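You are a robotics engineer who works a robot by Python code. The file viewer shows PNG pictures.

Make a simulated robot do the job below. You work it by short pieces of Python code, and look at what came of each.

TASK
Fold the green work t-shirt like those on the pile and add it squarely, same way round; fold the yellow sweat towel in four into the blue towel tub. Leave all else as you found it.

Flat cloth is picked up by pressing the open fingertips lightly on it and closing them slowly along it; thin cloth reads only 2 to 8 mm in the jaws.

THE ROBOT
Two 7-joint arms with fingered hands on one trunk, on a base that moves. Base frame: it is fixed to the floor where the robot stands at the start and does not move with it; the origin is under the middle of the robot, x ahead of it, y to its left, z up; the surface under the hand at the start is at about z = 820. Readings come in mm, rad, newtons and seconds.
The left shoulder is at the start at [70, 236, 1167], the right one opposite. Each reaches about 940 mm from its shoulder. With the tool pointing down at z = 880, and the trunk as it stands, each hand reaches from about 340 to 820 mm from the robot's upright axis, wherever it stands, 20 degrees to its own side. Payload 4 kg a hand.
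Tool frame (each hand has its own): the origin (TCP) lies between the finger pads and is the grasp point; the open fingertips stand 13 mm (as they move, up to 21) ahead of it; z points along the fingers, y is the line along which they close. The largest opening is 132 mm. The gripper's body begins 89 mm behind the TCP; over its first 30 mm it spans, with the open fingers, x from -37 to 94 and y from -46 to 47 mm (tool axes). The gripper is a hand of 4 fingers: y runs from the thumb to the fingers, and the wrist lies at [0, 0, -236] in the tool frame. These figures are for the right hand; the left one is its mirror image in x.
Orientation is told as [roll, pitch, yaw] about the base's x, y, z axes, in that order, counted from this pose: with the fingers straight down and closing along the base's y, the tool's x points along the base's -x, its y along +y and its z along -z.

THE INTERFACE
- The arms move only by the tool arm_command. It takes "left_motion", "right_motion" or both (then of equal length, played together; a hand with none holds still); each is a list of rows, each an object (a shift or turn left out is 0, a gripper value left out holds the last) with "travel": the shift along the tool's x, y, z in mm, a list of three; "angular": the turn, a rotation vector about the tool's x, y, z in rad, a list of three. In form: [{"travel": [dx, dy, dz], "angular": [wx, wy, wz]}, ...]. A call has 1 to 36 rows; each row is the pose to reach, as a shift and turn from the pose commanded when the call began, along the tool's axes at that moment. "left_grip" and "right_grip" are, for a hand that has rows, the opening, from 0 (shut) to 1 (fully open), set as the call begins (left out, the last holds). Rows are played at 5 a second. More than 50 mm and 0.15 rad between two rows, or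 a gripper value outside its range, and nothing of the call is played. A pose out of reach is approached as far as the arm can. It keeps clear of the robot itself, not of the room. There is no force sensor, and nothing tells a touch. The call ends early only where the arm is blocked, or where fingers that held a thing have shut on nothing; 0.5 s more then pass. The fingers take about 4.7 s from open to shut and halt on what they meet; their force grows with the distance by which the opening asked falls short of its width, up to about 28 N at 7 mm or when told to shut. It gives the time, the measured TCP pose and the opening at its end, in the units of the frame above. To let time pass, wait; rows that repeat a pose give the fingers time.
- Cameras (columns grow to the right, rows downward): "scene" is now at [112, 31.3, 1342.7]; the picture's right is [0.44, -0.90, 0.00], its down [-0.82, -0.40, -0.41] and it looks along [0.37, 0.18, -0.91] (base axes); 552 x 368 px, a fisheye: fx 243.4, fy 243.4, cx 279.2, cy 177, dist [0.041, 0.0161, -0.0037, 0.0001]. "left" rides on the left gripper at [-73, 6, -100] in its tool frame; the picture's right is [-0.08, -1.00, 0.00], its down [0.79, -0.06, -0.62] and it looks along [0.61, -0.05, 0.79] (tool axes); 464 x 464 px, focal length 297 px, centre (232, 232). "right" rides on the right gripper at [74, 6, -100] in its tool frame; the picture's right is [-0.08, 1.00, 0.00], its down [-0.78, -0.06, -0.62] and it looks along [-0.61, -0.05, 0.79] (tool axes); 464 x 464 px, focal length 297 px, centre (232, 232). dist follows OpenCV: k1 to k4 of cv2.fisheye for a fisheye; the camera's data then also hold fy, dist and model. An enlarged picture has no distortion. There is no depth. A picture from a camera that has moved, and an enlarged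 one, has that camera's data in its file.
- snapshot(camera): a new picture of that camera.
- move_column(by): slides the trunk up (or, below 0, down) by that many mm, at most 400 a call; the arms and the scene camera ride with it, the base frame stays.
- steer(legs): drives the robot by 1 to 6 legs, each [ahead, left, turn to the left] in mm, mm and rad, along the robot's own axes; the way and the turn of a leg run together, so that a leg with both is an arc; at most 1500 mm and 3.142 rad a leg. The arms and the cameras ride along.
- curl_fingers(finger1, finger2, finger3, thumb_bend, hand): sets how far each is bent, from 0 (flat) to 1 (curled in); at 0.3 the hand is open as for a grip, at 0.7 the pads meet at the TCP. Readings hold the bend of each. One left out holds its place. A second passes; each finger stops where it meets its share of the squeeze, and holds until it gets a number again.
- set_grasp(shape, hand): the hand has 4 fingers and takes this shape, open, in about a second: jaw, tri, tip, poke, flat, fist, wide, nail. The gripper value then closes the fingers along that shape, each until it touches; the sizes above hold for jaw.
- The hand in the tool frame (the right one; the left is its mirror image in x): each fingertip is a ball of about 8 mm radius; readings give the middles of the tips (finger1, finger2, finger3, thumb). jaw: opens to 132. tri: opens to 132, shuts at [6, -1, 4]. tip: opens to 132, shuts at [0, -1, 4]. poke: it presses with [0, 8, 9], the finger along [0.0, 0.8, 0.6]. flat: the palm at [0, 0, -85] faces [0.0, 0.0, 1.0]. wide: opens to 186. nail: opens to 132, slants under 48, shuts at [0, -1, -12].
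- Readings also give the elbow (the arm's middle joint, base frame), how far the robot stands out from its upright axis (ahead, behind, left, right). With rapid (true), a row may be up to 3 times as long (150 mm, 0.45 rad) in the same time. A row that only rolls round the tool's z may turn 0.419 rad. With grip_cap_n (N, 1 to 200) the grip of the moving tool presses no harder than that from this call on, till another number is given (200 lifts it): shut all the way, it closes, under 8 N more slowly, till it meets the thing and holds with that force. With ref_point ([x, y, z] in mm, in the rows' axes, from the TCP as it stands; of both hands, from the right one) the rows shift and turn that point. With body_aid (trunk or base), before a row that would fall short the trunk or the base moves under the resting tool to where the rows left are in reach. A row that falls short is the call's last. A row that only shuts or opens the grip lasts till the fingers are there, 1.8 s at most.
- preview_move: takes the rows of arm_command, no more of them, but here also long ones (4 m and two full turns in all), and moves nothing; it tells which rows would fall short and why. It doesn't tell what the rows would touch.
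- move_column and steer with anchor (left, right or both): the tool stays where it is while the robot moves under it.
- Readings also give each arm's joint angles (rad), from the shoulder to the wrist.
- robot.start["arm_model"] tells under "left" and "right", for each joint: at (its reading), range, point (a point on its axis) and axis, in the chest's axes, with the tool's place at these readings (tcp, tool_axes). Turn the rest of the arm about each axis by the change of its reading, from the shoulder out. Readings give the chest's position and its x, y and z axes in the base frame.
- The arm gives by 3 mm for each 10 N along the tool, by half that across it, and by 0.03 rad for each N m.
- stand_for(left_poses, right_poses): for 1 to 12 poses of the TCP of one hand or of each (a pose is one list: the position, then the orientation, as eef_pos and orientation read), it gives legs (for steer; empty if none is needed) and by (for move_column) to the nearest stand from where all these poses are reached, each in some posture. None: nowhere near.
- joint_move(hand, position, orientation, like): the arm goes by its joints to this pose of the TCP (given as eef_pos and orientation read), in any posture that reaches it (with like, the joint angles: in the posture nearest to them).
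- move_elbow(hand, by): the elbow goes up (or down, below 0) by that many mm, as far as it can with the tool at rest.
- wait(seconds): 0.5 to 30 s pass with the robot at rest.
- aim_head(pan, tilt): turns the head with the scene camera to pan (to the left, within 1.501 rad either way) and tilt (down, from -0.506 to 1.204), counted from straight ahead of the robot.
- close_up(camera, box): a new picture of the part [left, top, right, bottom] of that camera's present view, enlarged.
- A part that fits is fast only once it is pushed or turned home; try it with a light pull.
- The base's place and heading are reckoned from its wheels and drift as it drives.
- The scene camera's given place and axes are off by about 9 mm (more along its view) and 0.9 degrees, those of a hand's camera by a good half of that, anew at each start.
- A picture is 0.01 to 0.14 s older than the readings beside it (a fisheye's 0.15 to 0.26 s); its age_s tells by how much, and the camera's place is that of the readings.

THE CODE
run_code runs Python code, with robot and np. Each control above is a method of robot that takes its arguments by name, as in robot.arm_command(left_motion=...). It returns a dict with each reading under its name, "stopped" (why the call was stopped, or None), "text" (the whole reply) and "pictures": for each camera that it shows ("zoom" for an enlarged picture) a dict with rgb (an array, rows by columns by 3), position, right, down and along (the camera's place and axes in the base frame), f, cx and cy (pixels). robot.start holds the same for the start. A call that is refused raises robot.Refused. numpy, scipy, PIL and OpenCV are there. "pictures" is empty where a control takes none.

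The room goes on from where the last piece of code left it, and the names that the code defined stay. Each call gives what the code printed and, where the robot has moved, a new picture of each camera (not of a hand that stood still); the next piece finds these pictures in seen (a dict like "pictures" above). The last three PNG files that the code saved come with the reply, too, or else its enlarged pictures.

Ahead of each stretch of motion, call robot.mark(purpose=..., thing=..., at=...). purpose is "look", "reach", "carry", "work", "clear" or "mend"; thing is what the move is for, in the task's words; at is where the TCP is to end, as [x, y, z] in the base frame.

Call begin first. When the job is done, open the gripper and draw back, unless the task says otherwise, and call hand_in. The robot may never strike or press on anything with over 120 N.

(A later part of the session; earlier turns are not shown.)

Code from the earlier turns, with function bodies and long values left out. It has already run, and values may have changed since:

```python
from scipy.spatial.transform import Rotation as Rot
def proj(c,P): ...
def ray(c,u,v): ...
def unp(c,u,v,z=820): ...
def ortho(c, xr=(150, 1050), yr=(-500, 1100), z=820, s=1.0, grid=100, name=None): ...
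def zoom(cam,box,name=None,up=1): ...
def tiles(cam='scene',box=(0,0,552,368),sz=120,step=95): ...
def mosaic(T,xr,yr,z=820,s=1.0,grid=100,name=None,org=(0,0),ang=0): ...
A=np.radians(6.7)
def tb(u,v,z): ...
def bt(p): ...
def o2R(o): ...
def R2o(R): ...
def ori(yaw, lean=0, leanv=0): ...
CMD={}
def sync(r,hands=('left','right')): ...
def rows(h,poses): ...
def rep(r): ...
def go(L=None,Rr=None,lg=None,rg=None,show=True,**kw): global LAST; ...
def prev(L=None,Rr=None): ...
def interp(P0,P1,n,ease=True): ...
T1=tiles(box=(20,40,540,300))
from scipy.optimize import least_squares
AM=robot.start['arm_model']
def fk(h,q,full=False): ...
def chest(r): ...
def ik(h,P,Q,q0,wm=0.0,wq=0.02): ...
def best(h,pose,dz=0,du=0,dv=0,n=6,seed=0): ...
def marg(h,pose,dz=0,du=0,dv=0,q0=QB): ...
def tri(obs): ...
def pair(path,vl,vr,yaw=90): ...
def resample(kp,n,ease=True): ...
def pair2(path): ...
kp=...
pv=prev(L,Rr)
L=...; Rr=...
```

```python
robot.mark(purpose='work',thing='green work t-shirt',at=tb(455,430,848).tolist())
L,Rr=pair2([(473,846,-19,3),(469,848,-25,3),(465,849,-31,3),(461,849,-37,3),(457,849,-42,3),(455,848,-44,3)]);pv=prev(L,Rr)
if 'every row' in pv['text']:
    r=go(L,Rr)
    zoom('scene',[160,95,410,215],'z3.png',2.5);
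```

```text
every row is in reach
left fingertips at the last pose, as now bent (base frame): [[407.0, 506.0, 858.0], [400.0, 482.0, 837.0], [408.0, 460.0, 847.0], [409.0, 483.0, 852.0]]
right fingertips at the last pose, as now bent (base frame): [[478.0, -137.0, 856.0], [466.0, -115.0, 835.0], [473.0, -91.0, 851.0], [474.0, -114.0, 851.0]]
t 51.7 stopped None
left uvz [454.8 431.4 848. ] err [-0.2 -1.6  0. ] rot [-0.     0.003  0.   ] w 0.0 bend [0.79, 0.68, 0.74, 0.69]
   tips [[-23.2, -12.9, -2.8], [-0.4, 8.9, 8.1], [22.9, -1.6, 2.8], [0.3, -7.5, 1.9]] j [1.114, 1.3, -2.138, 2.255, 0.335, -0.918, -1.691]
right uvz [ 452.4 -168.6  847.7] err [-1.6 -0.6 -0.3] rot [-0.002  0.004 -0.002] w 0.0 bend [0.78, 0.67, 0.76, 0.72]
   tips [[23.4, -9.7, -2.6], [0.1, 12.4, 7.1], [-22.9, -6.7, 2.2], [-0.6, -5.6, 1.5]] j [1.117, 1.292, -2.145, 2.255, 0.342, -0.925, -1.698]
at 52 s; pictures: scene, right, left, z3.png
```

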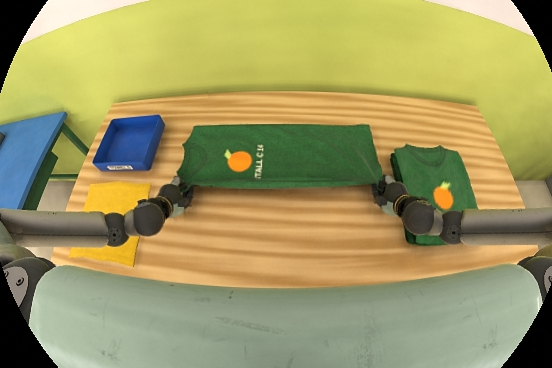

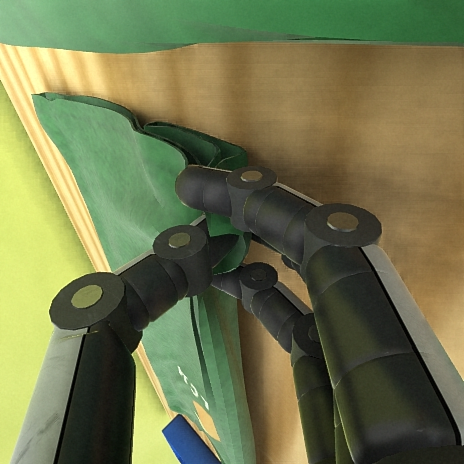

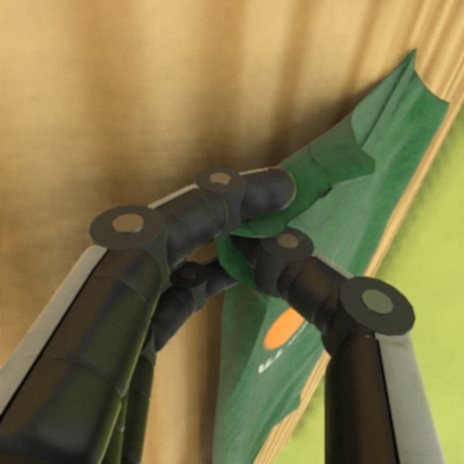

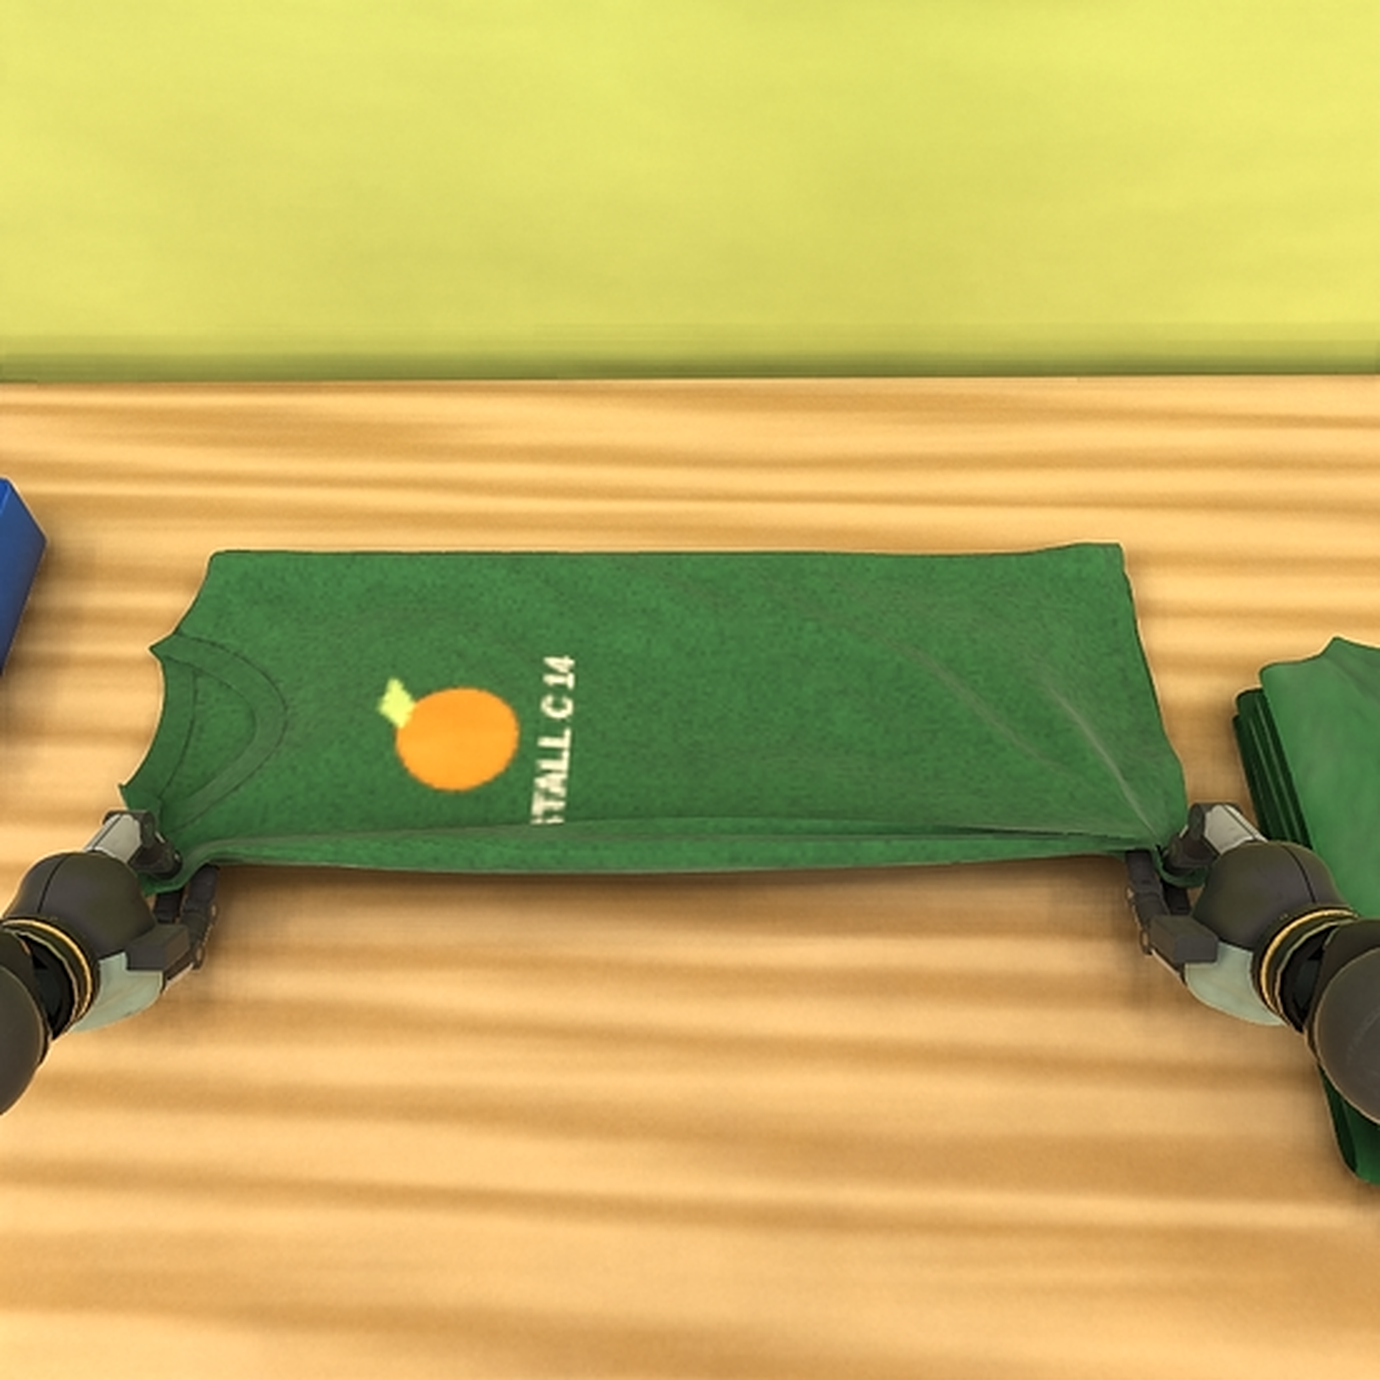

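```python
zoom('right',[130,280,310,460],'z1.png',2);zoom('left',[160,280,340,460],'z2.png',2);zoom('scene',[235,150,315,205],'z3.png',2)
```

```text
at 52 s; pictures: z1.png, z2.png, z3.png
```

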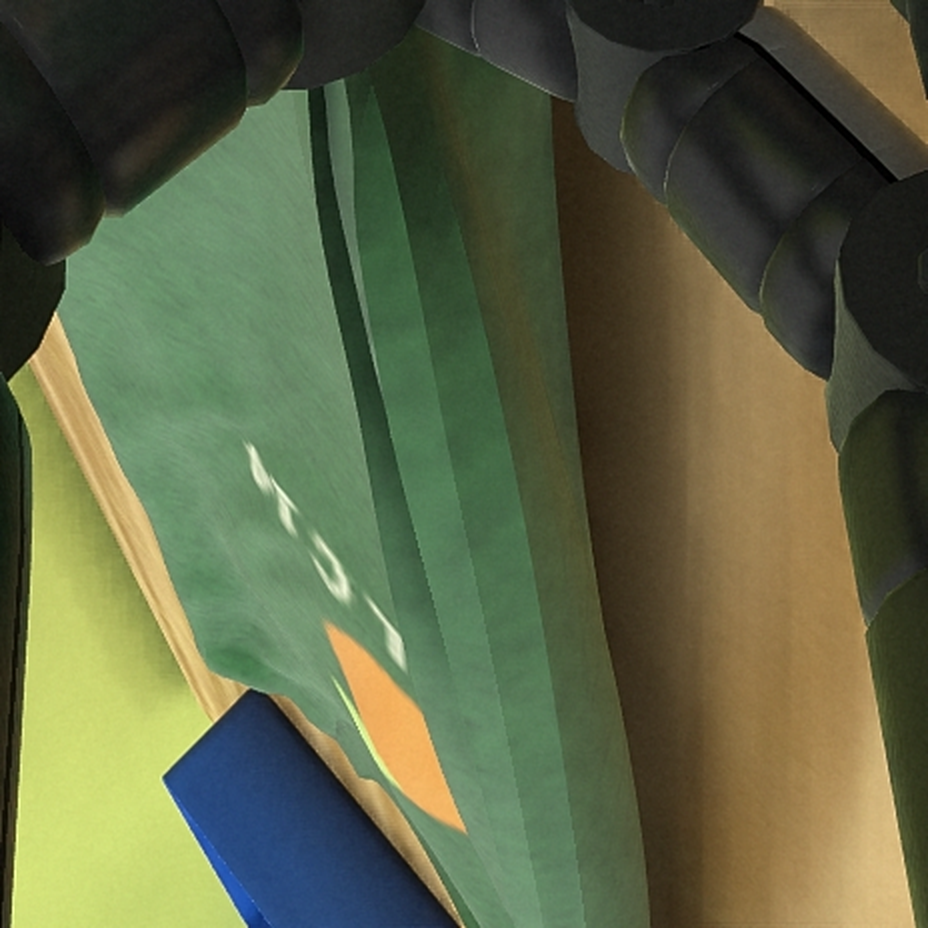

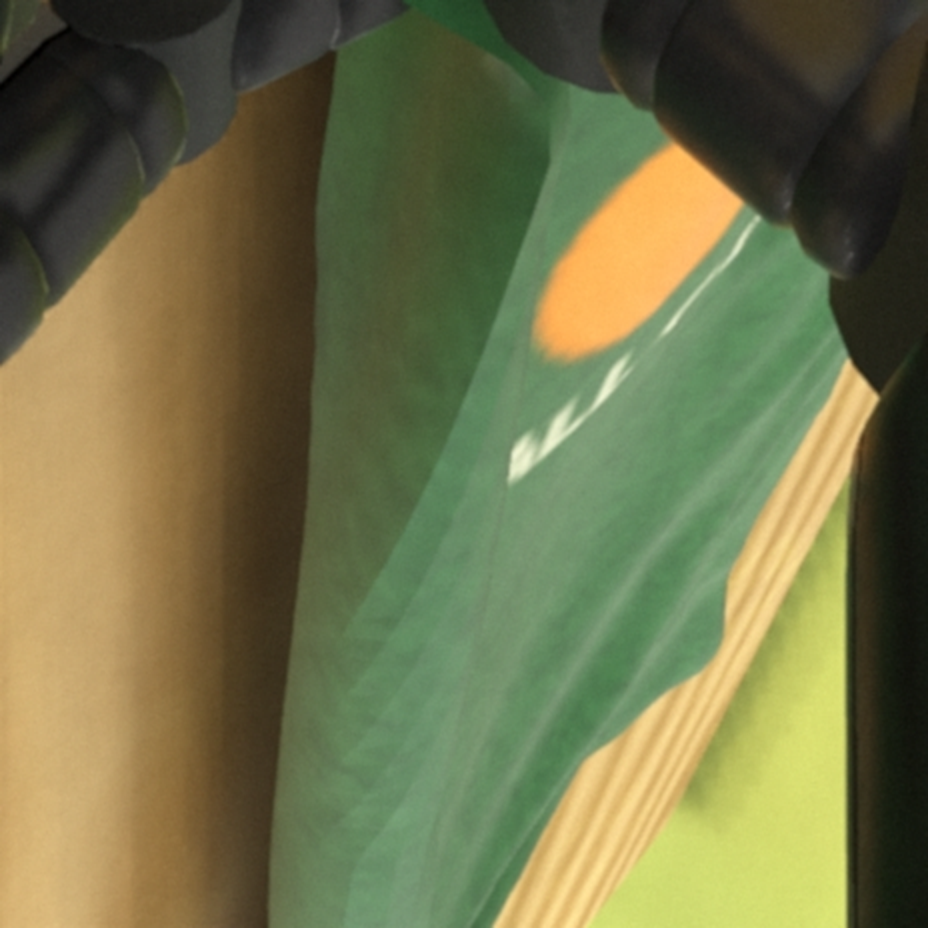

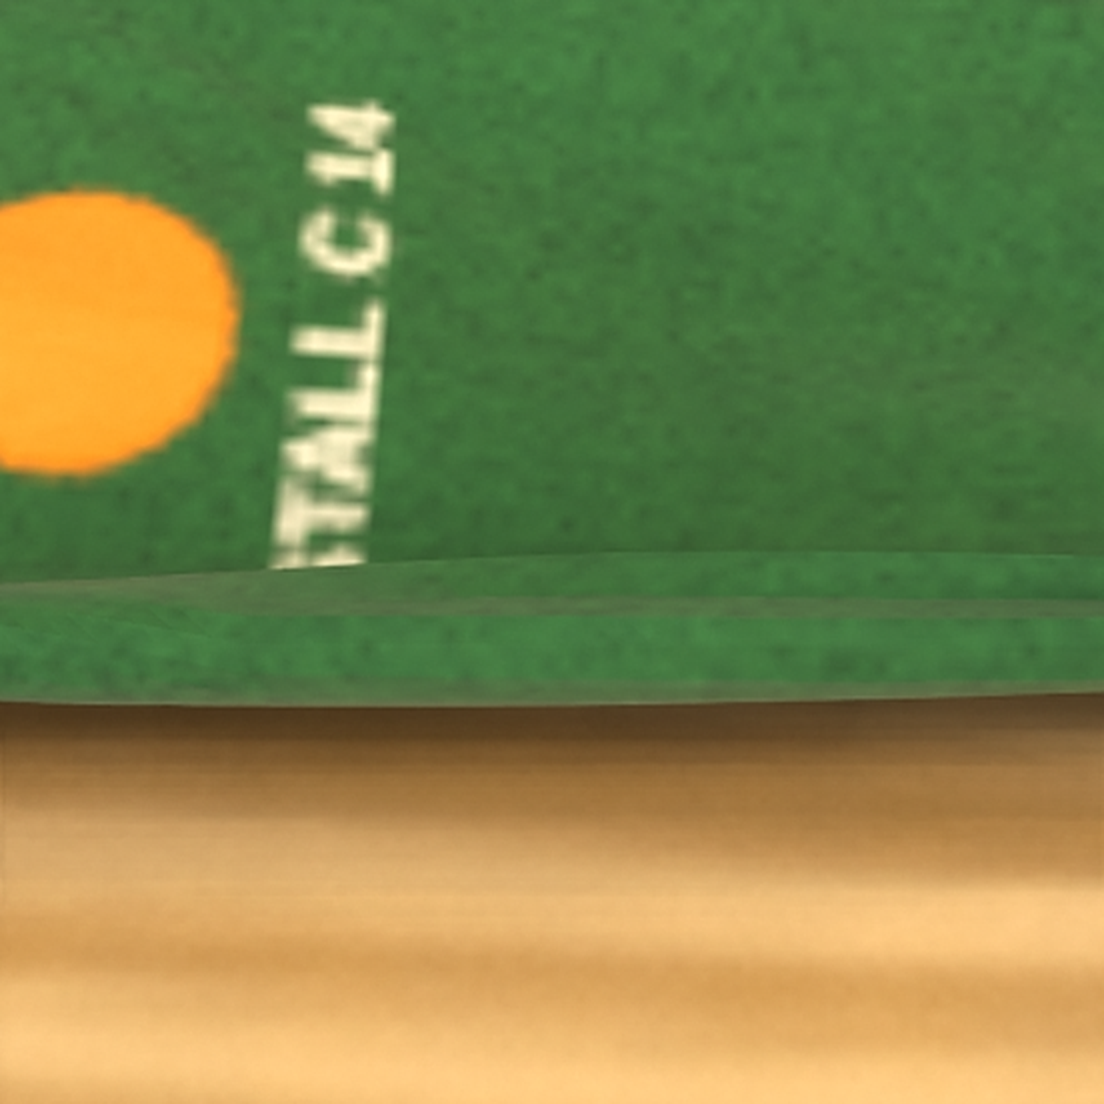

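```python
robot.mark(purpose='clear',thing='green work t-shirt',at=tb(425,430,915).tolist())
L,Rr=pair2([(454,848,-44,1),(453,849,-44,0),(452,851,-43,0),(450,853,-42,0),(447,856,-40,0),(443,860,-37,0),(438,867,-33,0),(433,877,-28,0),(429,890,-22,0),(426,904,-16,0),(425,915,-12,0)]);pv=prev(L,Rr)
if 'every row' in pv['text']:
    r=go(L,Rr,lg=0.5,rg=0.5)
    T3=tiles(box=(140,90,440,250))
    mosaic(T3,(350,800),(-280,560),z=830,s=1.8,grid=50,ang=A,name='m1.png');
```

```text
every row is in reach
left fingertips at the last pose, as now bent (base frame): [[382.0, 500.0, 920.0], [365.0, 475.0, 906.0], [377.0, 453.0, 912.0], [381.0, 477.0, 915.0]]
right fingertips at the last pose, as now bent (base frame): [[452.0, -137.0, 919.0], [429.0, -117.0, 906.0], [444.0, -92.0, 914.0], [445.0, -115.0, 915.0]]
t 54.4 stopped None
left uvz [425.  429.3 914.6] err [-0.  -0.7 -0.4] rot [-0.003 -0.002  0.   ] w 66.1 bend [0.5, 0.5, 0.5, 0.5]
   tips [[-23.3, 41.2, 4.8], [0.3, 41.1, 5.2], [22.9, 41.1, 4.7], [0.2, -43.4, 3.8]] j [1.541, 1.183, -1.813, 2.272, -1.258, -0.367, -0.525]
right uvz [ 422.1 -165.9  914.9] err [-1.9 -0.9 -0.1] rot [-0.002  0.     0.003] w 66.6 bend [0.5, 0.5, 0.5, 0.5]
   tips [[22.9, 41.1, 4.5], [0.3, 40.9, 4.7], [-22.7, 42.1, 5.3], [0.6, -43.0, 4.1]] j [1.553, 1.169, -1.827, 2.276, -1.26, -0.367, -0.518]
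at 54 s; pictures: scene, right, left, m1.png
```

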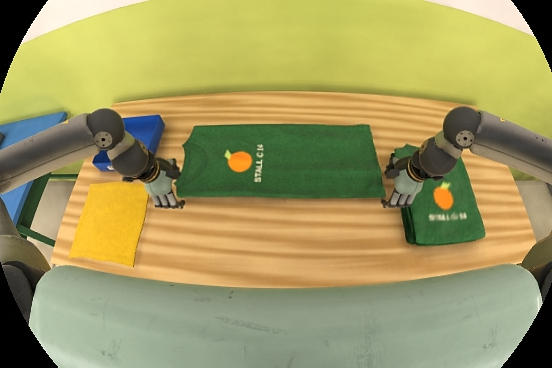

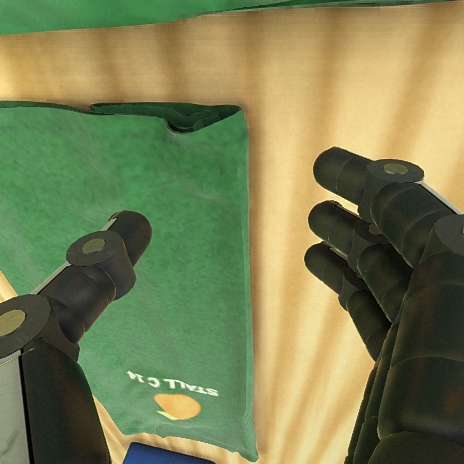

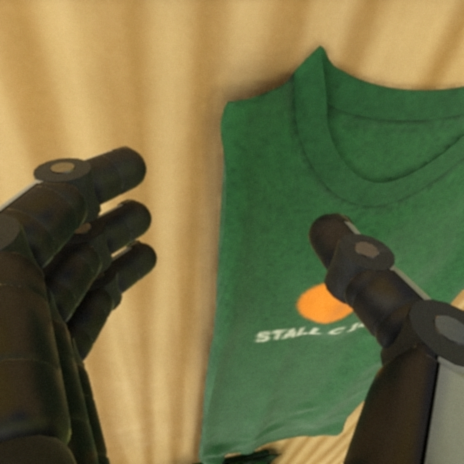

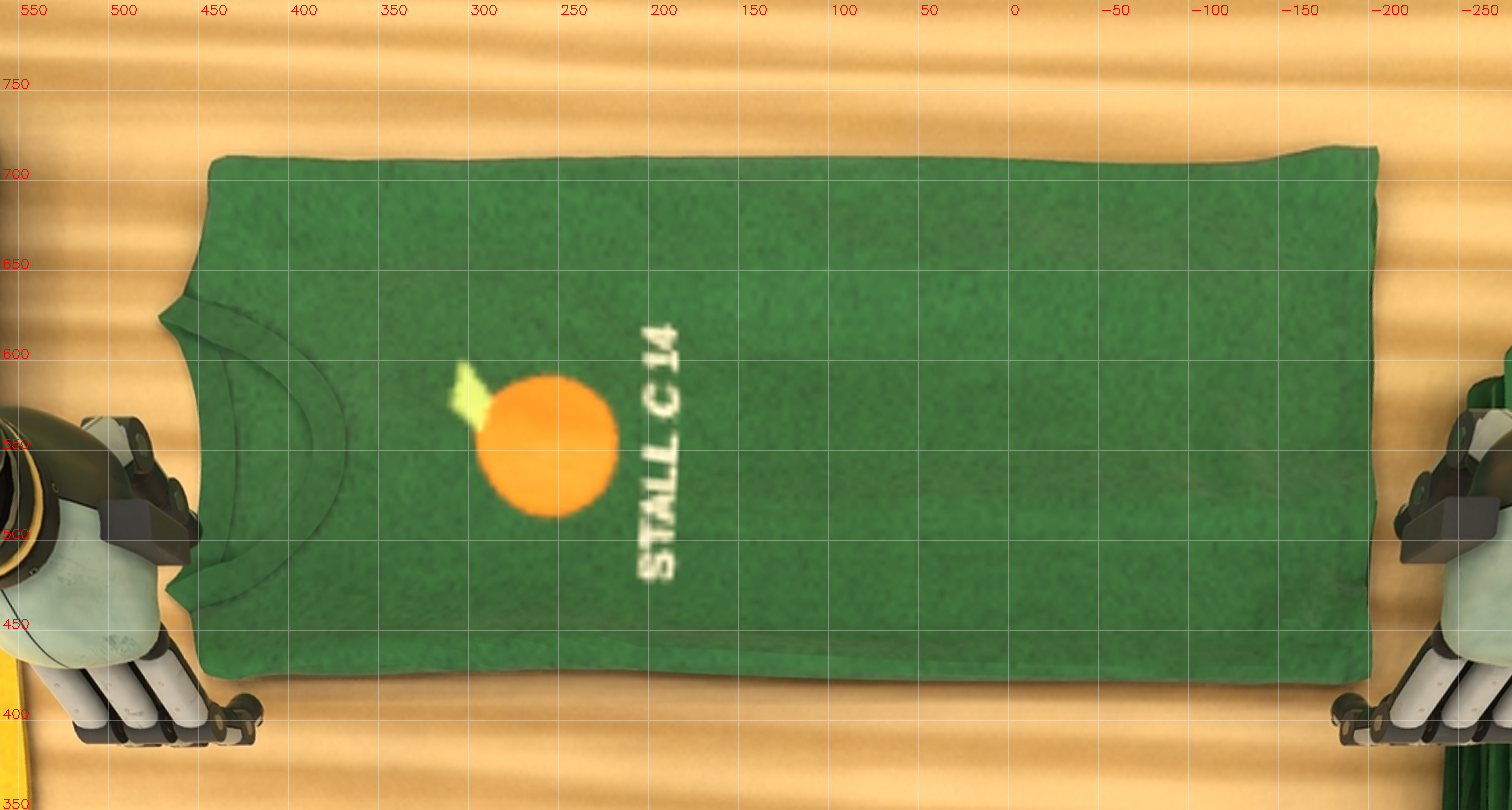

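```python
S7=dict(seen)
for z in(826,832):
    print('R',[bt(unp(S7['right'],*p,z)).round() for p in[(241,107),(249,250),(252,400),(90,107),(2,102)]])
    print('L',[bt(unp(S7['left'],*p,z)).round() for p in[(227,101),(321,46),(218,260),(212,350),(326,303)]])
mosaic(T3+tiles(box=(370,110,520,270)),(200,700),(-620,-150),z=868,s=2,grid=50,ang=A,name='m2.png')
mosaic(T1,(200,700),(-620,-150),z=868,s=2,grid=50,ang=A,name='m3.png')
for dz,dv in[(0,0),(-130,0),(-90,80),(-90,130),(0,130),(0,200),(-50,170)]:
    a=marg('right',(tb(690,143,835),ori(180)),dz,0,dv);b=marg('left',(tb(467,143,835),ori(180)),dz,0,dv)
    print(dz,dv,'R',round(a[1],1),round(a[2],2),a[0].round(2),'L',round(b[1],1),round(b[2],2),b[0].round(2))
```

```text
R [array([ 434., -188.,  826.]), array([433., -71., 826.]), array([440., 224., 826.]), array([ 538., -189.,  826.]), array([ 608., -194.,  826.])]
L [array([439., 453., 826.]), array([492., 484., 826.]), array([440., 321., 826.]), array([440., 175., 826.]), array([569., 238., 826.])]
R [array([ 432., -189.,  832.]), array([432., -76., 832.]), array([439., 209., 832.]), array([ 533., -191.,  832.]), array([ 601., -195.,  832.])]
L [array([437., 455., 832.]), array([489., 485., 832.]), array([439., 327., 832.]), array([439., 185., 832.]), array([564., 247., 832.])]
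0 0 R 20.8 0.0 [ 1.43 -0.34 -2.57  0.37 -0.89  0.75 -2.05] L 0.0 0.44 [ 1.61  0.12 -2.12  1.64 -1.02  0.01  1.51]
-130 0 R 5.8 0.0 [ 1.7  -0.34 -2.57  0.51 -0.99  0.93 -2.05] L 0.0 0.45 [ 1.96  0.14 -2.11  1.83 -1.01  0.25  1.66]
-90 80 R 0.9 0.24 [ 1.62 -0.16 -2.32  0.54 -1.17  0.66 -2.33] L 0.0 0.34 [ 1.8  -0.06 -2.05  1.59 -1.07  0.22  1.65]
-90 130 R 0.2 0.31 [ 1.65 -0.01 -2.25  0.69 -1.16  0.57 -2.35] L 0.2 0.22 [ 1.75 -0.18 -1.99  1.42 -1.14  0.23  1.62]
0 130 R 1.5 0.22 [ 1.43 -0.12 -2.35  0.39 -1.07  0.61 -2.41] L 0.3 0.2 [ 1.49 -0.2  -1.99  1.25 -1.16  0.05  1.48]
0 200 R 0.1 0.35 [ 1.45  0.05 -2.21  0.49 -1.12  0.48 -2.54] L 2.4 0.0 [ 1.37 -0.4  -1.85  0.89 -1.29 -0.02  1.32]
-50 170 R 0.1 0.33 [ 1.58  0.06 -2.22  0.67 -1.13  0.5  -2.42] L 0.6 0.1 [ 1.59 -0.3  -1.96  1.19 -1.21  0.16  1.52]
at 54 s; pictures: m2.png, m3.png
```

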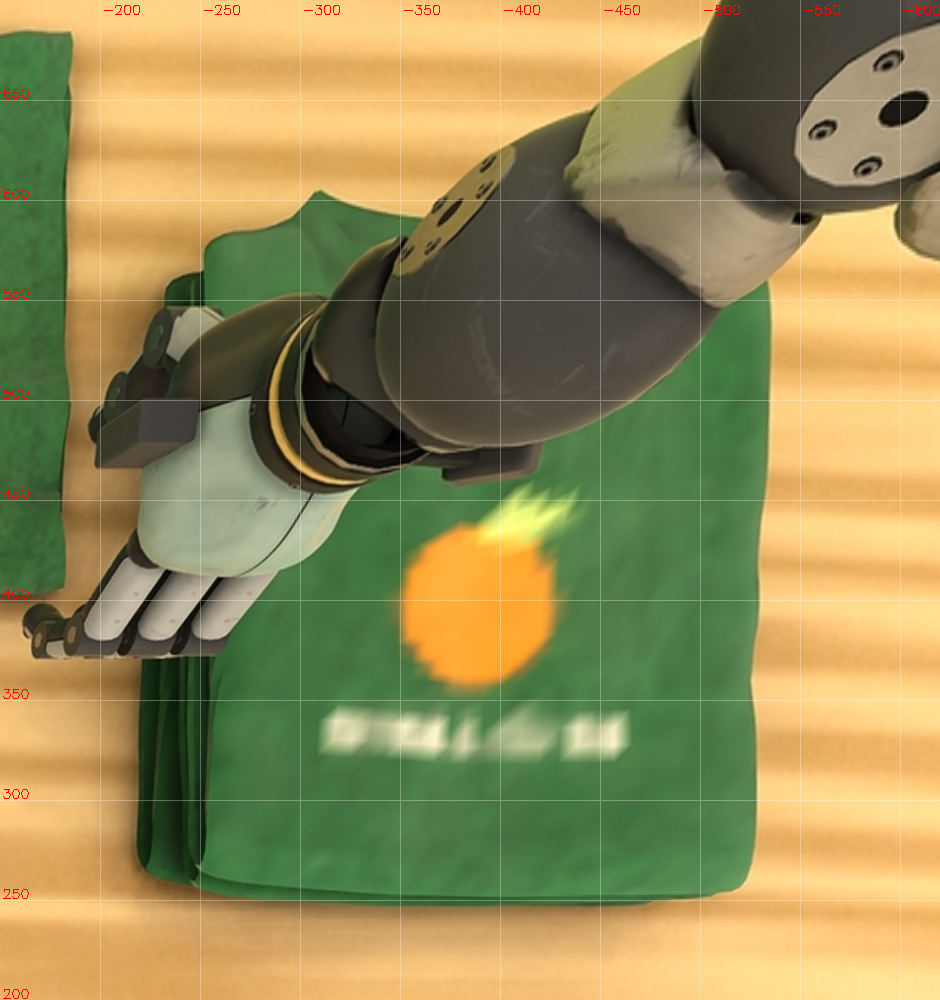

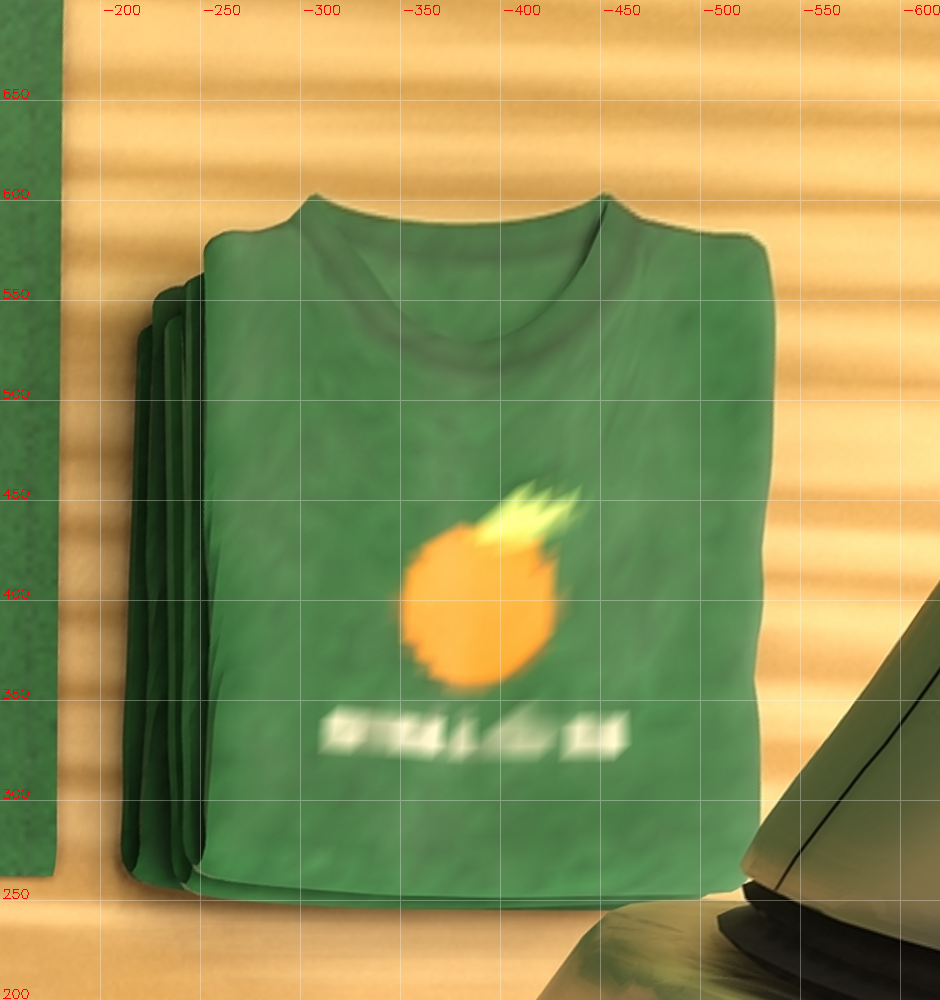

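```python
robot.mark(purpose='reach',thing='green work t-shirt',at=tb(467,143,875).tolist())
r=robot.steer(legs=[[0,110,0]]);sync(r);LAST=r;print(r['robot x, y, heading'],bt([*r['robot x, y, heading'][:2],0]),r['stopped'])
n=14
L=interp(CMD['left'],(tb(467,143,958),ori(180)),n)
Rr=interp(CMD['right'],(tb(692,143,958),ori(180)),n)
pv=prev(L,Rr)
if 'every row' in pv['text']:
    r=go(L,Rr)
```

```text
[-27.4, 241.0, 0.111] [  0.90477184 242.55090474   0.        ] None
every row is in reach
left fingertips at the last pose, as now bent (base frame): [[430.0, 151.0, 953.0], [453.0, 154.0, 953.0], [476.0, 157.0, 953.0], [443.0, 238.0, 955.0]]
right fingertips at the last pose, as now bent (base frame): [[699.0, 183.0, 953.0], [676.0, 180.0, 953.0], [653.0, 177.0, 953.0], [666.0, 264.0, 954.0]]
t: 59.3
left_eef_pos: [443.3, 214.1, 956.2]
left_orientation: [-0.014, 0.003, -3.103]
left_width: 66.1
left_shape: jaw
left_bend: [0.5, 0.5, 0.5, 0.5]
left_fingertips: [[-23.3, 41.2, 4.8], [0.3, 41.1, 5.2], [22.9, 41.1, 4.7], [0.2, -43.4, 3.8]]
left_joint angles: [1.801, -0.059, -1.932, 1.588, -1.206, 0.216, 1.574]
left_elbow: [358.0, 467.9, 1365.2]
right_eef_pos: [658.7, 207.8, 955.2]
right_orientation: [-0.014, -0.004, -3.103]
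right_width: 66.6
right_shape: jaw
right_bend: [0.5, 0.5, 0.5, 0.5]
right_fingertips: [[22.9, 41.1, 4.5], [0.3, 40.9, 4.7], [-22.7, 42.1, 5.3], [0.6, -43.0, 4.1]]
right_joint angles: [1.705, 0.073, -2.087, 0.84, -1.258, 0.442, -2.267]
right_elbow: [412.9, 53.0, 1328.0]
left joints allow a turn about the tool's z of: [3.665, -1.396]
right joints allow a turn about the tool's z of: [5.411, -1.047]
trunk travel left (down, up): [-777.0, 163.0]
robot x, y, heading: [-27.4, 240.8, 0.111]
stands out: [780.0, 290.0, 300.0, 320.0]
chest position: [-21.9, 238.5, 1296.5]
chest axes: [[0.994, 0.1096, -0.0043], [-0.1096, 0.994, 0.0008], [0.0044, -0.0004, 1.0]]
head pan, tilt: [0.002, 1.052]
stopped in row 14 (left hand): the arm was blocked (arm near the other arm); the commanded pose is now the measured one
t 59.3 stopped stopped in row 14 (left hand): the arm was blocked (arm near the other arm); the commanded pose is now the measured one
left uvz [465.3 160.9 956.2] err [-1.7 17.9 -1.8] rot [ 0.014 -0.004 -0.078] w 66.1 bend [0.5, 0.5, 0.5, 0.5]
   tips [[-23.3, 41.2, 4.8], [0.3, 41.1, 5.2], [22.9, 41.1, 4.7], [0.2, -43.4, 3.8]] j [1.801, -0.059, -1.932, 1.588, -1.206, 0.216, 1.574]
right uvz [678.4 129.5 955.2] err [-13.6 -13.5  -2.8] rot [ 0.014  0.003 -0.078] w 66.6 bend [0.5, 0.5, 0.5, 0.5]
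   tips [[22.9, 41.1, 4.5], [0.3, 40.9, 4.7], [-22.7, 42.1, 5.3], [0.6, -43.0, 4.1]] j [1.705, 0.073, -2.087, 0.84, -1.258, 0.442, -2.267]
at 59 s; pictures: scene, right, left
```

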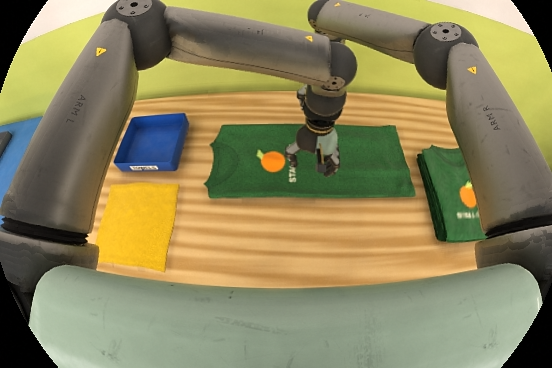

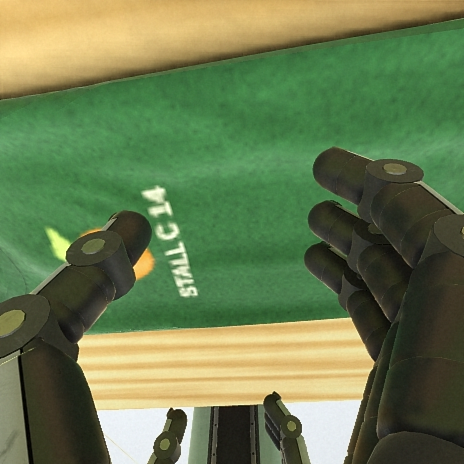

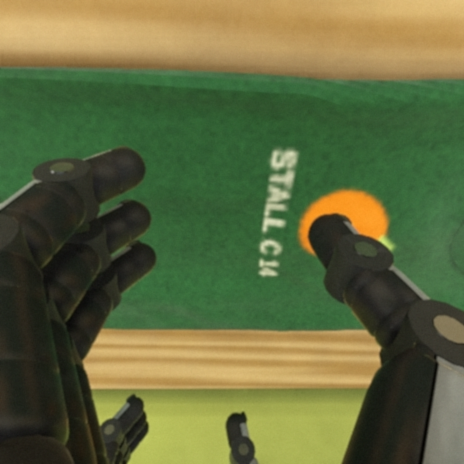

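```python
sync(r);S8=dict(seen)
def segs(h,q):
    P,Q,pts=fk(h,q,True);return [(pts[1],pts[3]),(pts[3],pts[4]),(pts[4],pts[5]),(pts[5],P-Q[:,2]*60)]
def sd(a,b):
    t=np.linspace(0,1,25)[:,None];X=a[0]+(a[1]-a[0])*t;Y=b[0]+(b[1]-b[0])*t
    return np.linalg.norm(X[:,None]-Y[None],axis=2).min()
def gap(ql,qr):
    D=np.array([[sd(a,b) for b in segs('right',qr)] for a in segs('left',ql)]);return round(D.min()),np.unravel_index(D.argmin(),D.shape)
ql=np.array(r['left_joint angles']);qr=np.array(r['right_joint angles'])
print('now',gap(ql,qr))
def ik5(h,pose,j5,q0,dz=0,du=0,dv=0):
    cp,cR=chest(LAST);cp=cp+tb(du,dv,dz);P=cR.T@(pose[0]-cp);Q=cR.T@pose[1];rg=np.array(AM[h]['range'])
    def f(q):
        p,R=fk(h,q);return np.r_[(p-P)/3,Rot.from_matrix(R@Q.T).as_rotvec()*100,(q[4]-j5)*2]
    s=least_squares(f,np.clip(q0,rg[:,0]+1e-3,rg[:,1]-1e-3),bounds=(rg[:,0],rg[:,1]),max_nfev=60)
    return s.x,np.linalg.norm(s.fun[:6])*3
for dv in(0,-40):
  for dz,z in[(0,880),(0,835),(-40,835),(-80,835),(-80,875),(-130,835)]:
    for j5 in(-1.25,-1.4):
        a,ea=ik5('right',(tb(695,143,z),ori(180)),j5,qr,dz,0,dv);b,eb=ik5('left',(tb(465,143,z),ori(180)),-1.15,ql,dz,0,dv)
        print(dv,dz,z,j5,gap(b,a),round(ea,1),round(eb,1),a.round(2))
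z=830
print('R far edge',[bt(unp(S8['right'],*p,z)).round() for p in[(2,100),(230,60),(462,19)]],'near',[bt(unp(S8['right'],*p,z)).round() for p in[(90,335),(345,316)]],'print',bt(unp(S8['right'],170,240,z)).round())
print('L near edge',[bt(unp(S8['left'],*p,z)).round() for p in[(2,68),(230,72),(462,81)]],'far',[bt(unp(S8['left'],*p,z)).round() for p in[(95,329),(370,329)]],'print',bt(unp(S8['left'],277,212,z)).round())
```

```text
now (123, (np.int64(1), np.int64(1)))
0 0 880 -1.25 (27, (np.int64(1), np.int64(1))) 0.0 0.0 [ 1.43 -0.25 -2.45  0.19 -1.18  0.78 -2.48]
0 0 880 -1.4 (27, (np.int64(1), np.int64(1))) 0.1 0.0 [ 1.43 -0.25 -2.45  0.19 -1.18  0.77 -2.48]
0 0 835 -1.25 (46, (np.int64(1), np.int64(1))) 0.6 0.0 [ 1.4  -0.22 -2.57  0.3  -0.96  0.8  -2.27]
0 0 835 -1.4 (44, (np.int64(1), np.int64(1))) 0.8 0.0 [ 1.4  -0.22 -2.57  0.29 -0.97  0.81 -2.28]
0 -40 835 -1.25 (27, (np.int64(1), np.int64(1))) 0.1 0.0 [ 1.42 -0.25 -2.47  0.19 -1.16  0.79 -2.46]
0 -40 835 -1.4 (27, (np.int64(1), np.int64(1))) 0.2 0.0 [ 1.42 -0.25 -2.47  0.19 -1.16  0.79 -2.47]
0 -80 835 -1.25 (56, (np.int64(2), np.int64(1))) 0.0 0.0 [ 1.56 -0.15 -2.25  0.4  -1.25  0.6  -2.49]
0 -80 835 -1.4 (26, (np.int64(2), np.int64(1))) 0.1 0.0 [ 1.49 -0.24 -2.33  0.19 -1.3   0.7  -2.58]
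0 -80 875 -1.25 (72, (np.int64(1), np.int64(1))) 0.0 0.0 [ 1.67 -0.1  -2.25  0.57 -1.25  0.62 -2.41]
0 -80 875 -1.4 (38, (np.int64(1), np.int64(1))) 0.0 0.0 [ 1.58 -0.2  -2.18  0.26 -1.4   0.58 -2.64]
0 -130 835 -1.25 (73, (np.int64(2), np.int64(1))) 0.0 0.0 [ 1.69 -0.09 -2.25  0.59 -1.25  0.63 -2.4 ]
0 -130 835 -1.4 (51, (np.int64(2), np.int64(1))) 0.0 0.0 [ 1.61 -0.16 -2.13  0.35 -1.4   0.54 -2.6 ]
-40 0 880 -1.25 (49, (np.int64(1), np.int64(1))) 0.7 0.0 [ 1.49 -0.28 -2.57  0.35 -1.01  0.84 -2.23]
-40 0 880 -1.4 (47, (np.int64(1), np.int64(1))) 0.8 0.0 [ 1.49 -0.28 -2.57  0.33 -1.02  0.85 -2.24]
-40 0 835 -1.25 (56, (np.int64(1), np.int64(1))) 7.6 0.0 [ 1.42 -0.26 -2.57  0.35 -0.92  0.78 -2.17]
-40 0 835 -1.4 (56, (np.int64(1), np.int64(1))) 7.6 0.0 [ 1.42 -0.26 -2.57  0.35 -0.93  0.78 -2.18]
-40 -40 835 -1.25 (51, (np.int64(1), np.int64(1))) 1.2 0.0 [ 1.49 -0.27 -2.57  0.36 -0.99  0.83 -2.21]
-40 -40 835 -1.4 (50, (np.int64(1), np.int64(1))) 1.3 0.0 [ 1.49 -0.27 -2.57  0.35 -1.    0.84 -2.22]
-40 -80 835 -1.25 (32, (np.int64(2), np.int64(1))) 0.1 0.0 [ 1.49 -0.32 -2.57  0.21 -1.16  0.91 -2.37]
-40 -80 835 -1.4 (31, (np.int64(2), np.int64(1))) 0.2 0.0 [ 1.49 -0.32 -2.57  0.21 -1.16  0.91 -2.38]
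-40 -80 875 -1.25 (45, (np.int64(2), np.int64(1))) 0.0 0.0 [ 1.6  -0.28 -2.43  0.32 -1.25  0.82 -2.42]
-40 -80 875 -1.4 (30, (np.int64(2), np.int64(1))) 0.1 0.0 [ 1.55 -0.33 -2.54  0.19 -1.27  0.93 -2.46]
-40 -130 835 -1.25 (52, (np.int64(1), np.int64(1))) 0.0 0.0 [ 1.64 -0.26 -2.41  0.38 -1.25  0.8  -2.4 ]
-40 -130 835 -1.4 (30, (np.int64(2), np.int64(1))) 0.1 0.0 [ 1.57 -0.33 -2.54  0.19 -1.29  0.94 -2.48]
R far edge [array([720., 293., 830.]), array([720., 126., 830.]), array([720., -17., 830.])] near [array([429., 364., 830.]), array([425.,  30., 830.])] print [575. 210. 830.]
L near edge [array([428.,   9., 830.]), array([431., 161., 830.]), array([437., 322., 830.])] far [array([726., -14., 830.]), array([734., 344., 830.])] print [546. 203. 830.]
at 59 s; pictures: none, as the robot has not moved
```

```python
def chest2(dz=0,du=0,dv=0,dh=0):
    cp,cR=chest(LAST);return cp+tb(du,dv,dz),Rot.from_euler('z',dh,degrees=True).as_matrix()@cR
def ik6(h,pose,j5,q0,C):
    cp,cR=C;P=cR.T@(pose[0]-cp);Q=cR.T@pose[1];rg=np.array(AM[h]['range'])
    def f(q):
        p,R=fk(h,q);return np.r_[(p-P)/3,Rot.from_matrix(R@Q.T).as_rotvec()*100,(q[4]-j5)*2]
    s=least_squares(f,np.clip(q0,rg[:,0]+1e-3,rg[:,1]-1e-3),bounds=(rg[:,0],rg[:,1]),max_nfev=40)
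    return s.x,np.linalg.norm(s.fun[:6])*3
for dh,dv,dz in[(0,0,-80),(0,0,-130),(0,40,-80),(10,-100,0),(10,-100,-60),(15,-150,0),(20,-150,0),(20,-220,0),(25,-250,0)]:
    C=chest2(dz,0,dv,dh)
    b,eb=ik6('left',(tb(460,143,835),ori(180)),-1.2,ql,C)
    out=[]
    for j5 in(-0.9,-1.05,-1.2):
        a,ea=ik6('right',(tb(694,143,835),ori(180)),j5,qr,C);out.append((gap(b,a)[0],round(ea,1),a[[1,2,3,4,6]].round(2).tolist()))
    print(dh,dv,dz,round(eb,1),out)
zoom('right',[150,370,330,464],'z1.png',2);
```

```text
0 0 -80 0.0 [(86, np.float64(0.0), [-0.1, -2.51, 0.75, -0.9, -2.1]), (80, np.float64(0.0), [-0.1, -2.4, 0.66, -1.05, -2.24]), (68, np.float64(0.0), [-0.12, -2.27, 0.51, -1.2, -2.41])]
0 0 -130 0.0 [(88, np.float64(0.0), [-0.08, -2.52, 0.84, -0.9, -2.06]), (85, np.float64(0.0), [-0.07, -2.41, 0.76, -1.05, -2.2]), (79, np.float64(0.0), [-0.08, -2.29, 0.65, -1.2, -2.34])]
0 40 -80 0.0 [(90, np.float64(0.0), [-0.0, -2.49, 0.83, -0.9, -2.14]), (86, np.float64(0.0), [0.01, -2.36, 0.74, -1.05, -2.28]), (78, np.float64(0.0), [0.0, -2.2, 0.63, -1.2, -2.44])]
10 -100 0 0.0 [(108, np.float64(0.0), [-0.07, -2.46, 0.64, -0.9, -2.01]), (101, np.float64(0.0), [-0.09, -2.32, 0.51, -1.05, -2.18]), (66, np.float64(0.0), [-0.2, -2.29, 0.19, -1.18, -2.39])]
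10 -100 -60 0.0 [(120, np.float64(0.0), [-0.02, -2.46, 0.84, -0.9, -1.94]), (119, np.float64(0.0), [-0.01, -2.32, 0.76, -1.05, -2.08]), (117, np.float64(0.0), [-0.01, -2.15, 0.64, -1.2, -2.24])]
15 -150 0 0.0 [(120, np.float64(0.0), [-0.05, -2.45, 0.67, -0.9, -1.93]), (115, np.float64(0.0), [-0.06, -2.31, 0.54, -1.05, -2.1]), (90, np.float64(0.0), [-0.14, -2.19, 0.26, -1.2, -2.33])]
20 -150 0 0.0 [(146, np.float64(0.0), [0.13, -2.39, 0.87, -0.9, -1.89]), (147, np.float64(0.0), [0.16, -2.21, 0.8, -1.05, -2.04]), (148, np.float64(0.0), [0.17, -1.97, 0.69, -1.2, -2.21])]
20 -220 0 0.0 [(114, np.float64(0.0), [-0.12, -2.52, 0.5, -0.9, -1.87]), (86, np.float64(0.0), [-0.22, -2.53, 0.19, -1.04, -2.06]), (86, np.float64(0.1), [-0.22, -2.53, 0.19, -1.04, -2.06])]
25 -250 0 0.0 [(130, np.float64(0.0), [-0.04, -2.48, 0.59, -0.9, -1.81]), (121, np.float64(0.0), [-0.07, -2.36, 0.43, -1.05, -1.99]), (97, np.float64(0.1), [-0.15, -2.39, 0.19, -1.12, -2.11])]
at 59 s; pictures: z1.png
```

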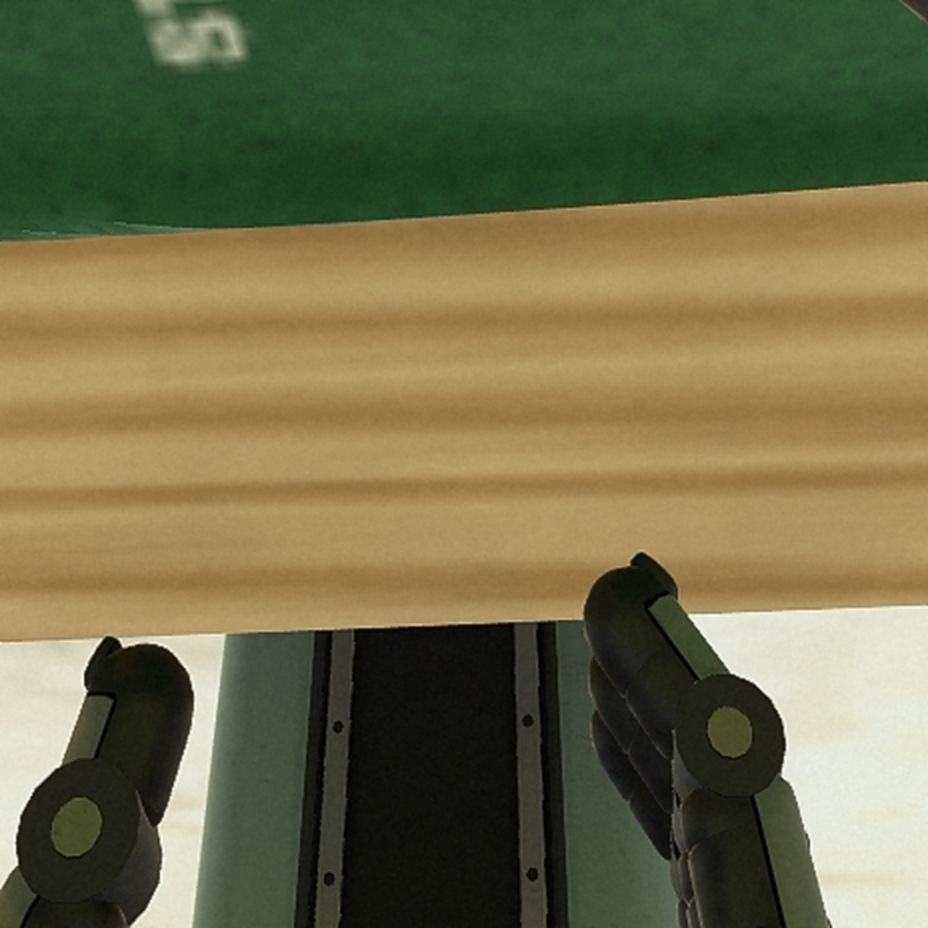

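```python
dh=np.radians(22)
# leg in the robot's axes; an arc, so take the chord's half turn out
d=Rot.from_euler('z',-dh/2).as_matrix()@np.array([0,-135,0.])*(dh/2)/np.sin(dh/2)
robot.mark(purpose='reach',thing='green work t-shirt',at=tb(462,143,880).tolist())
r=robot.steer(legs=[[float(d[0]),float(d[1]),float(dh)]]);sync(r);LAST=r;print(r['robot x, y, heading'],bt([*r['robot x, y, heading'][:2],0]),r['stopped']);rep(r)
n=8
L=interp(CMD['left'],(tb(461,143,880),ori(180)),n)
Rr=interp(CMD['right'],(tb(692,143,880),ori(180)),n)
pv=prev(L,Rr)
C=chest2()
b,eb=ik6('left',L[-1],-1.2,np.array(r['left_joint angles']),C);a,ea=ik6('right',Rr[-1],-1.15,np.array(r['right_joint angles']),C);print(gap(b,a),a.round(2),b.round(2))
```

```text
[-10.2, 106.4, 0.478] [  2.2834258  106.86339863   0.        ] None
t 61.0 stopped None
left uvz [461.8 200.3 955.8] err [0. 0. 0.] rot [-0. -0.  0.] w 66.1 bend [0.5, 0.5, 0.5, 0.5]
   tips [[-23.3, 41.2, 4.8], [0.3, 41.1, 5.2], [22.9, 41.1, 4.7], [0.2, -43.4, 3.8]] j [1.801, -0.059, -1.93, 1.59, -1.206, 0.215, 1.574]
right uvz [672.  247.8 955.5] err [0. 0. 0.] rot [-0. -0. -0.] w 66.6 bend [0.5, 0.5, 0.5, 0.5]
   tips [[22.9, 41.1, 4.5], [0.3, 40.9, 4.7], [-22.7, 42.1, 5.3], [0.6, -43.0, 4.1]] j [1.705, 0.073, -2.086, 0.841, -1.258, 0.44, -2.265]
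every row is in reach
left fingertips at the last pose, as now bent (base frame): [[424.0, 152.0, 875.0], [447.0, 155.0, 875.0], [470.0, 157.0, 875.0], [437.0, 238.0, 877.0]]
right fingertips at the last pose, as now bent (base frame): [[699.0, 183.0, 875.0], [676.0, 181.0, 875.0], [653.0, 177.0, 875.0], [666.0, 264.0, 876.0]]
(163, (np.int64(1), np.int64(1))) [ 1.6   0.31 -2.09  0.99 -1.15  0.3  -2.05] [ 1.59 -0.21 -1.95  1.39 -1.2   0.09  1.25]
at 61 s; pictures: scene, right, left
```

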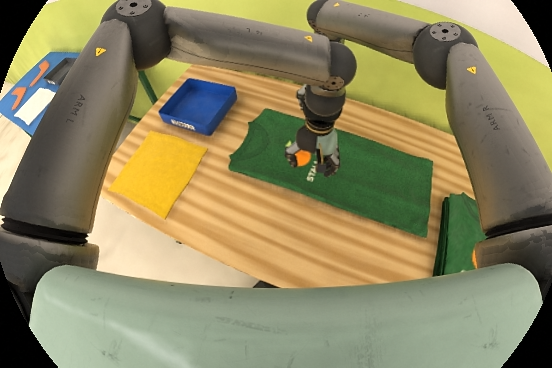

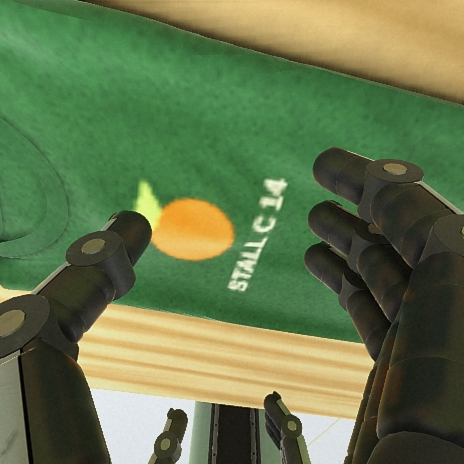

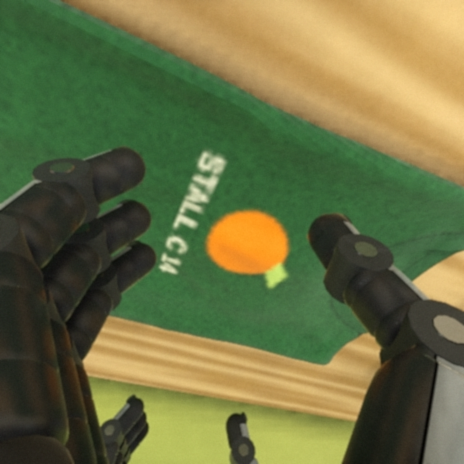

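```python
S9=dict(seen);z=830
print('print now',tri([(S9['right'],192,229),(S9['left'],247,242)]))
print('before',tri([(S8['right'],170,240),(S8['left'],277,212)]),'text now',tri([(S9['right'],259,236),(S9['left'],194,212)]))
print('R far',[bt(unp(S9['right'],*p,z)).round() for p in[(100,6),(300,55),(462,105)]])
print('L near',[bt(unp(S9['left'],*p,z)).round() for p in[(65,2),(270,100),(462,187)]])
r=go(L,Rr)
```

```text
print now (array([565.2, 261.8, 828.2]), [[4.4, -0.6], [4.1, 0.9]])
before (array([560.6, 212.2, 811.5]), [[4.7, -0.8], [4.9, 1.4]]) text now (array([558.9, 197.9, 814.8]), [[-1.2, -0.0], [-1.3, -0.0]])
R far [array([723., 342., 830.]), array([724., 215., 830.]), array([720.,  91., 830.])]
L near [array([430.,  82., 830.]), array([436., 221., 830.]), array([441., 408., 830.])]
t 63.6 stopped None
left uvz [462.4 142.  880.2] err [ 1.4 -1.   0.2] rot [-0.002  0.002  0.002] w 66.1 bend [0.5, 0.5, 0.5, 0.5]
   tips [[-23.3, 41.2, 4.8], [0.3, 41.1, 5.2], [22.9, 41.1, 4.7], [0.2, -43.4, 3.8]] j [1.672, -0.234, -2.037, 1.422, -1.098, 0.164, 1.314]
right uvz [692.5 141.4 880.5] err [ 0.5 -1.6  0.5] rot [ 0.005 -0.    -0.   ] w 66.6 bend [0.5, 0.5, 0.5, 0.5]
   tips [[22.9, 41.1, 4.5], [0.3, 40.9, 4.7], [-22.7, 42.1, 5.3], [0.6, -43.0, 4.1]] j [1.593, 0.333, -2.042, 1.004, -1.175, 0.26, -2.061]
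at 64 s; pictures: scene, right, left
```

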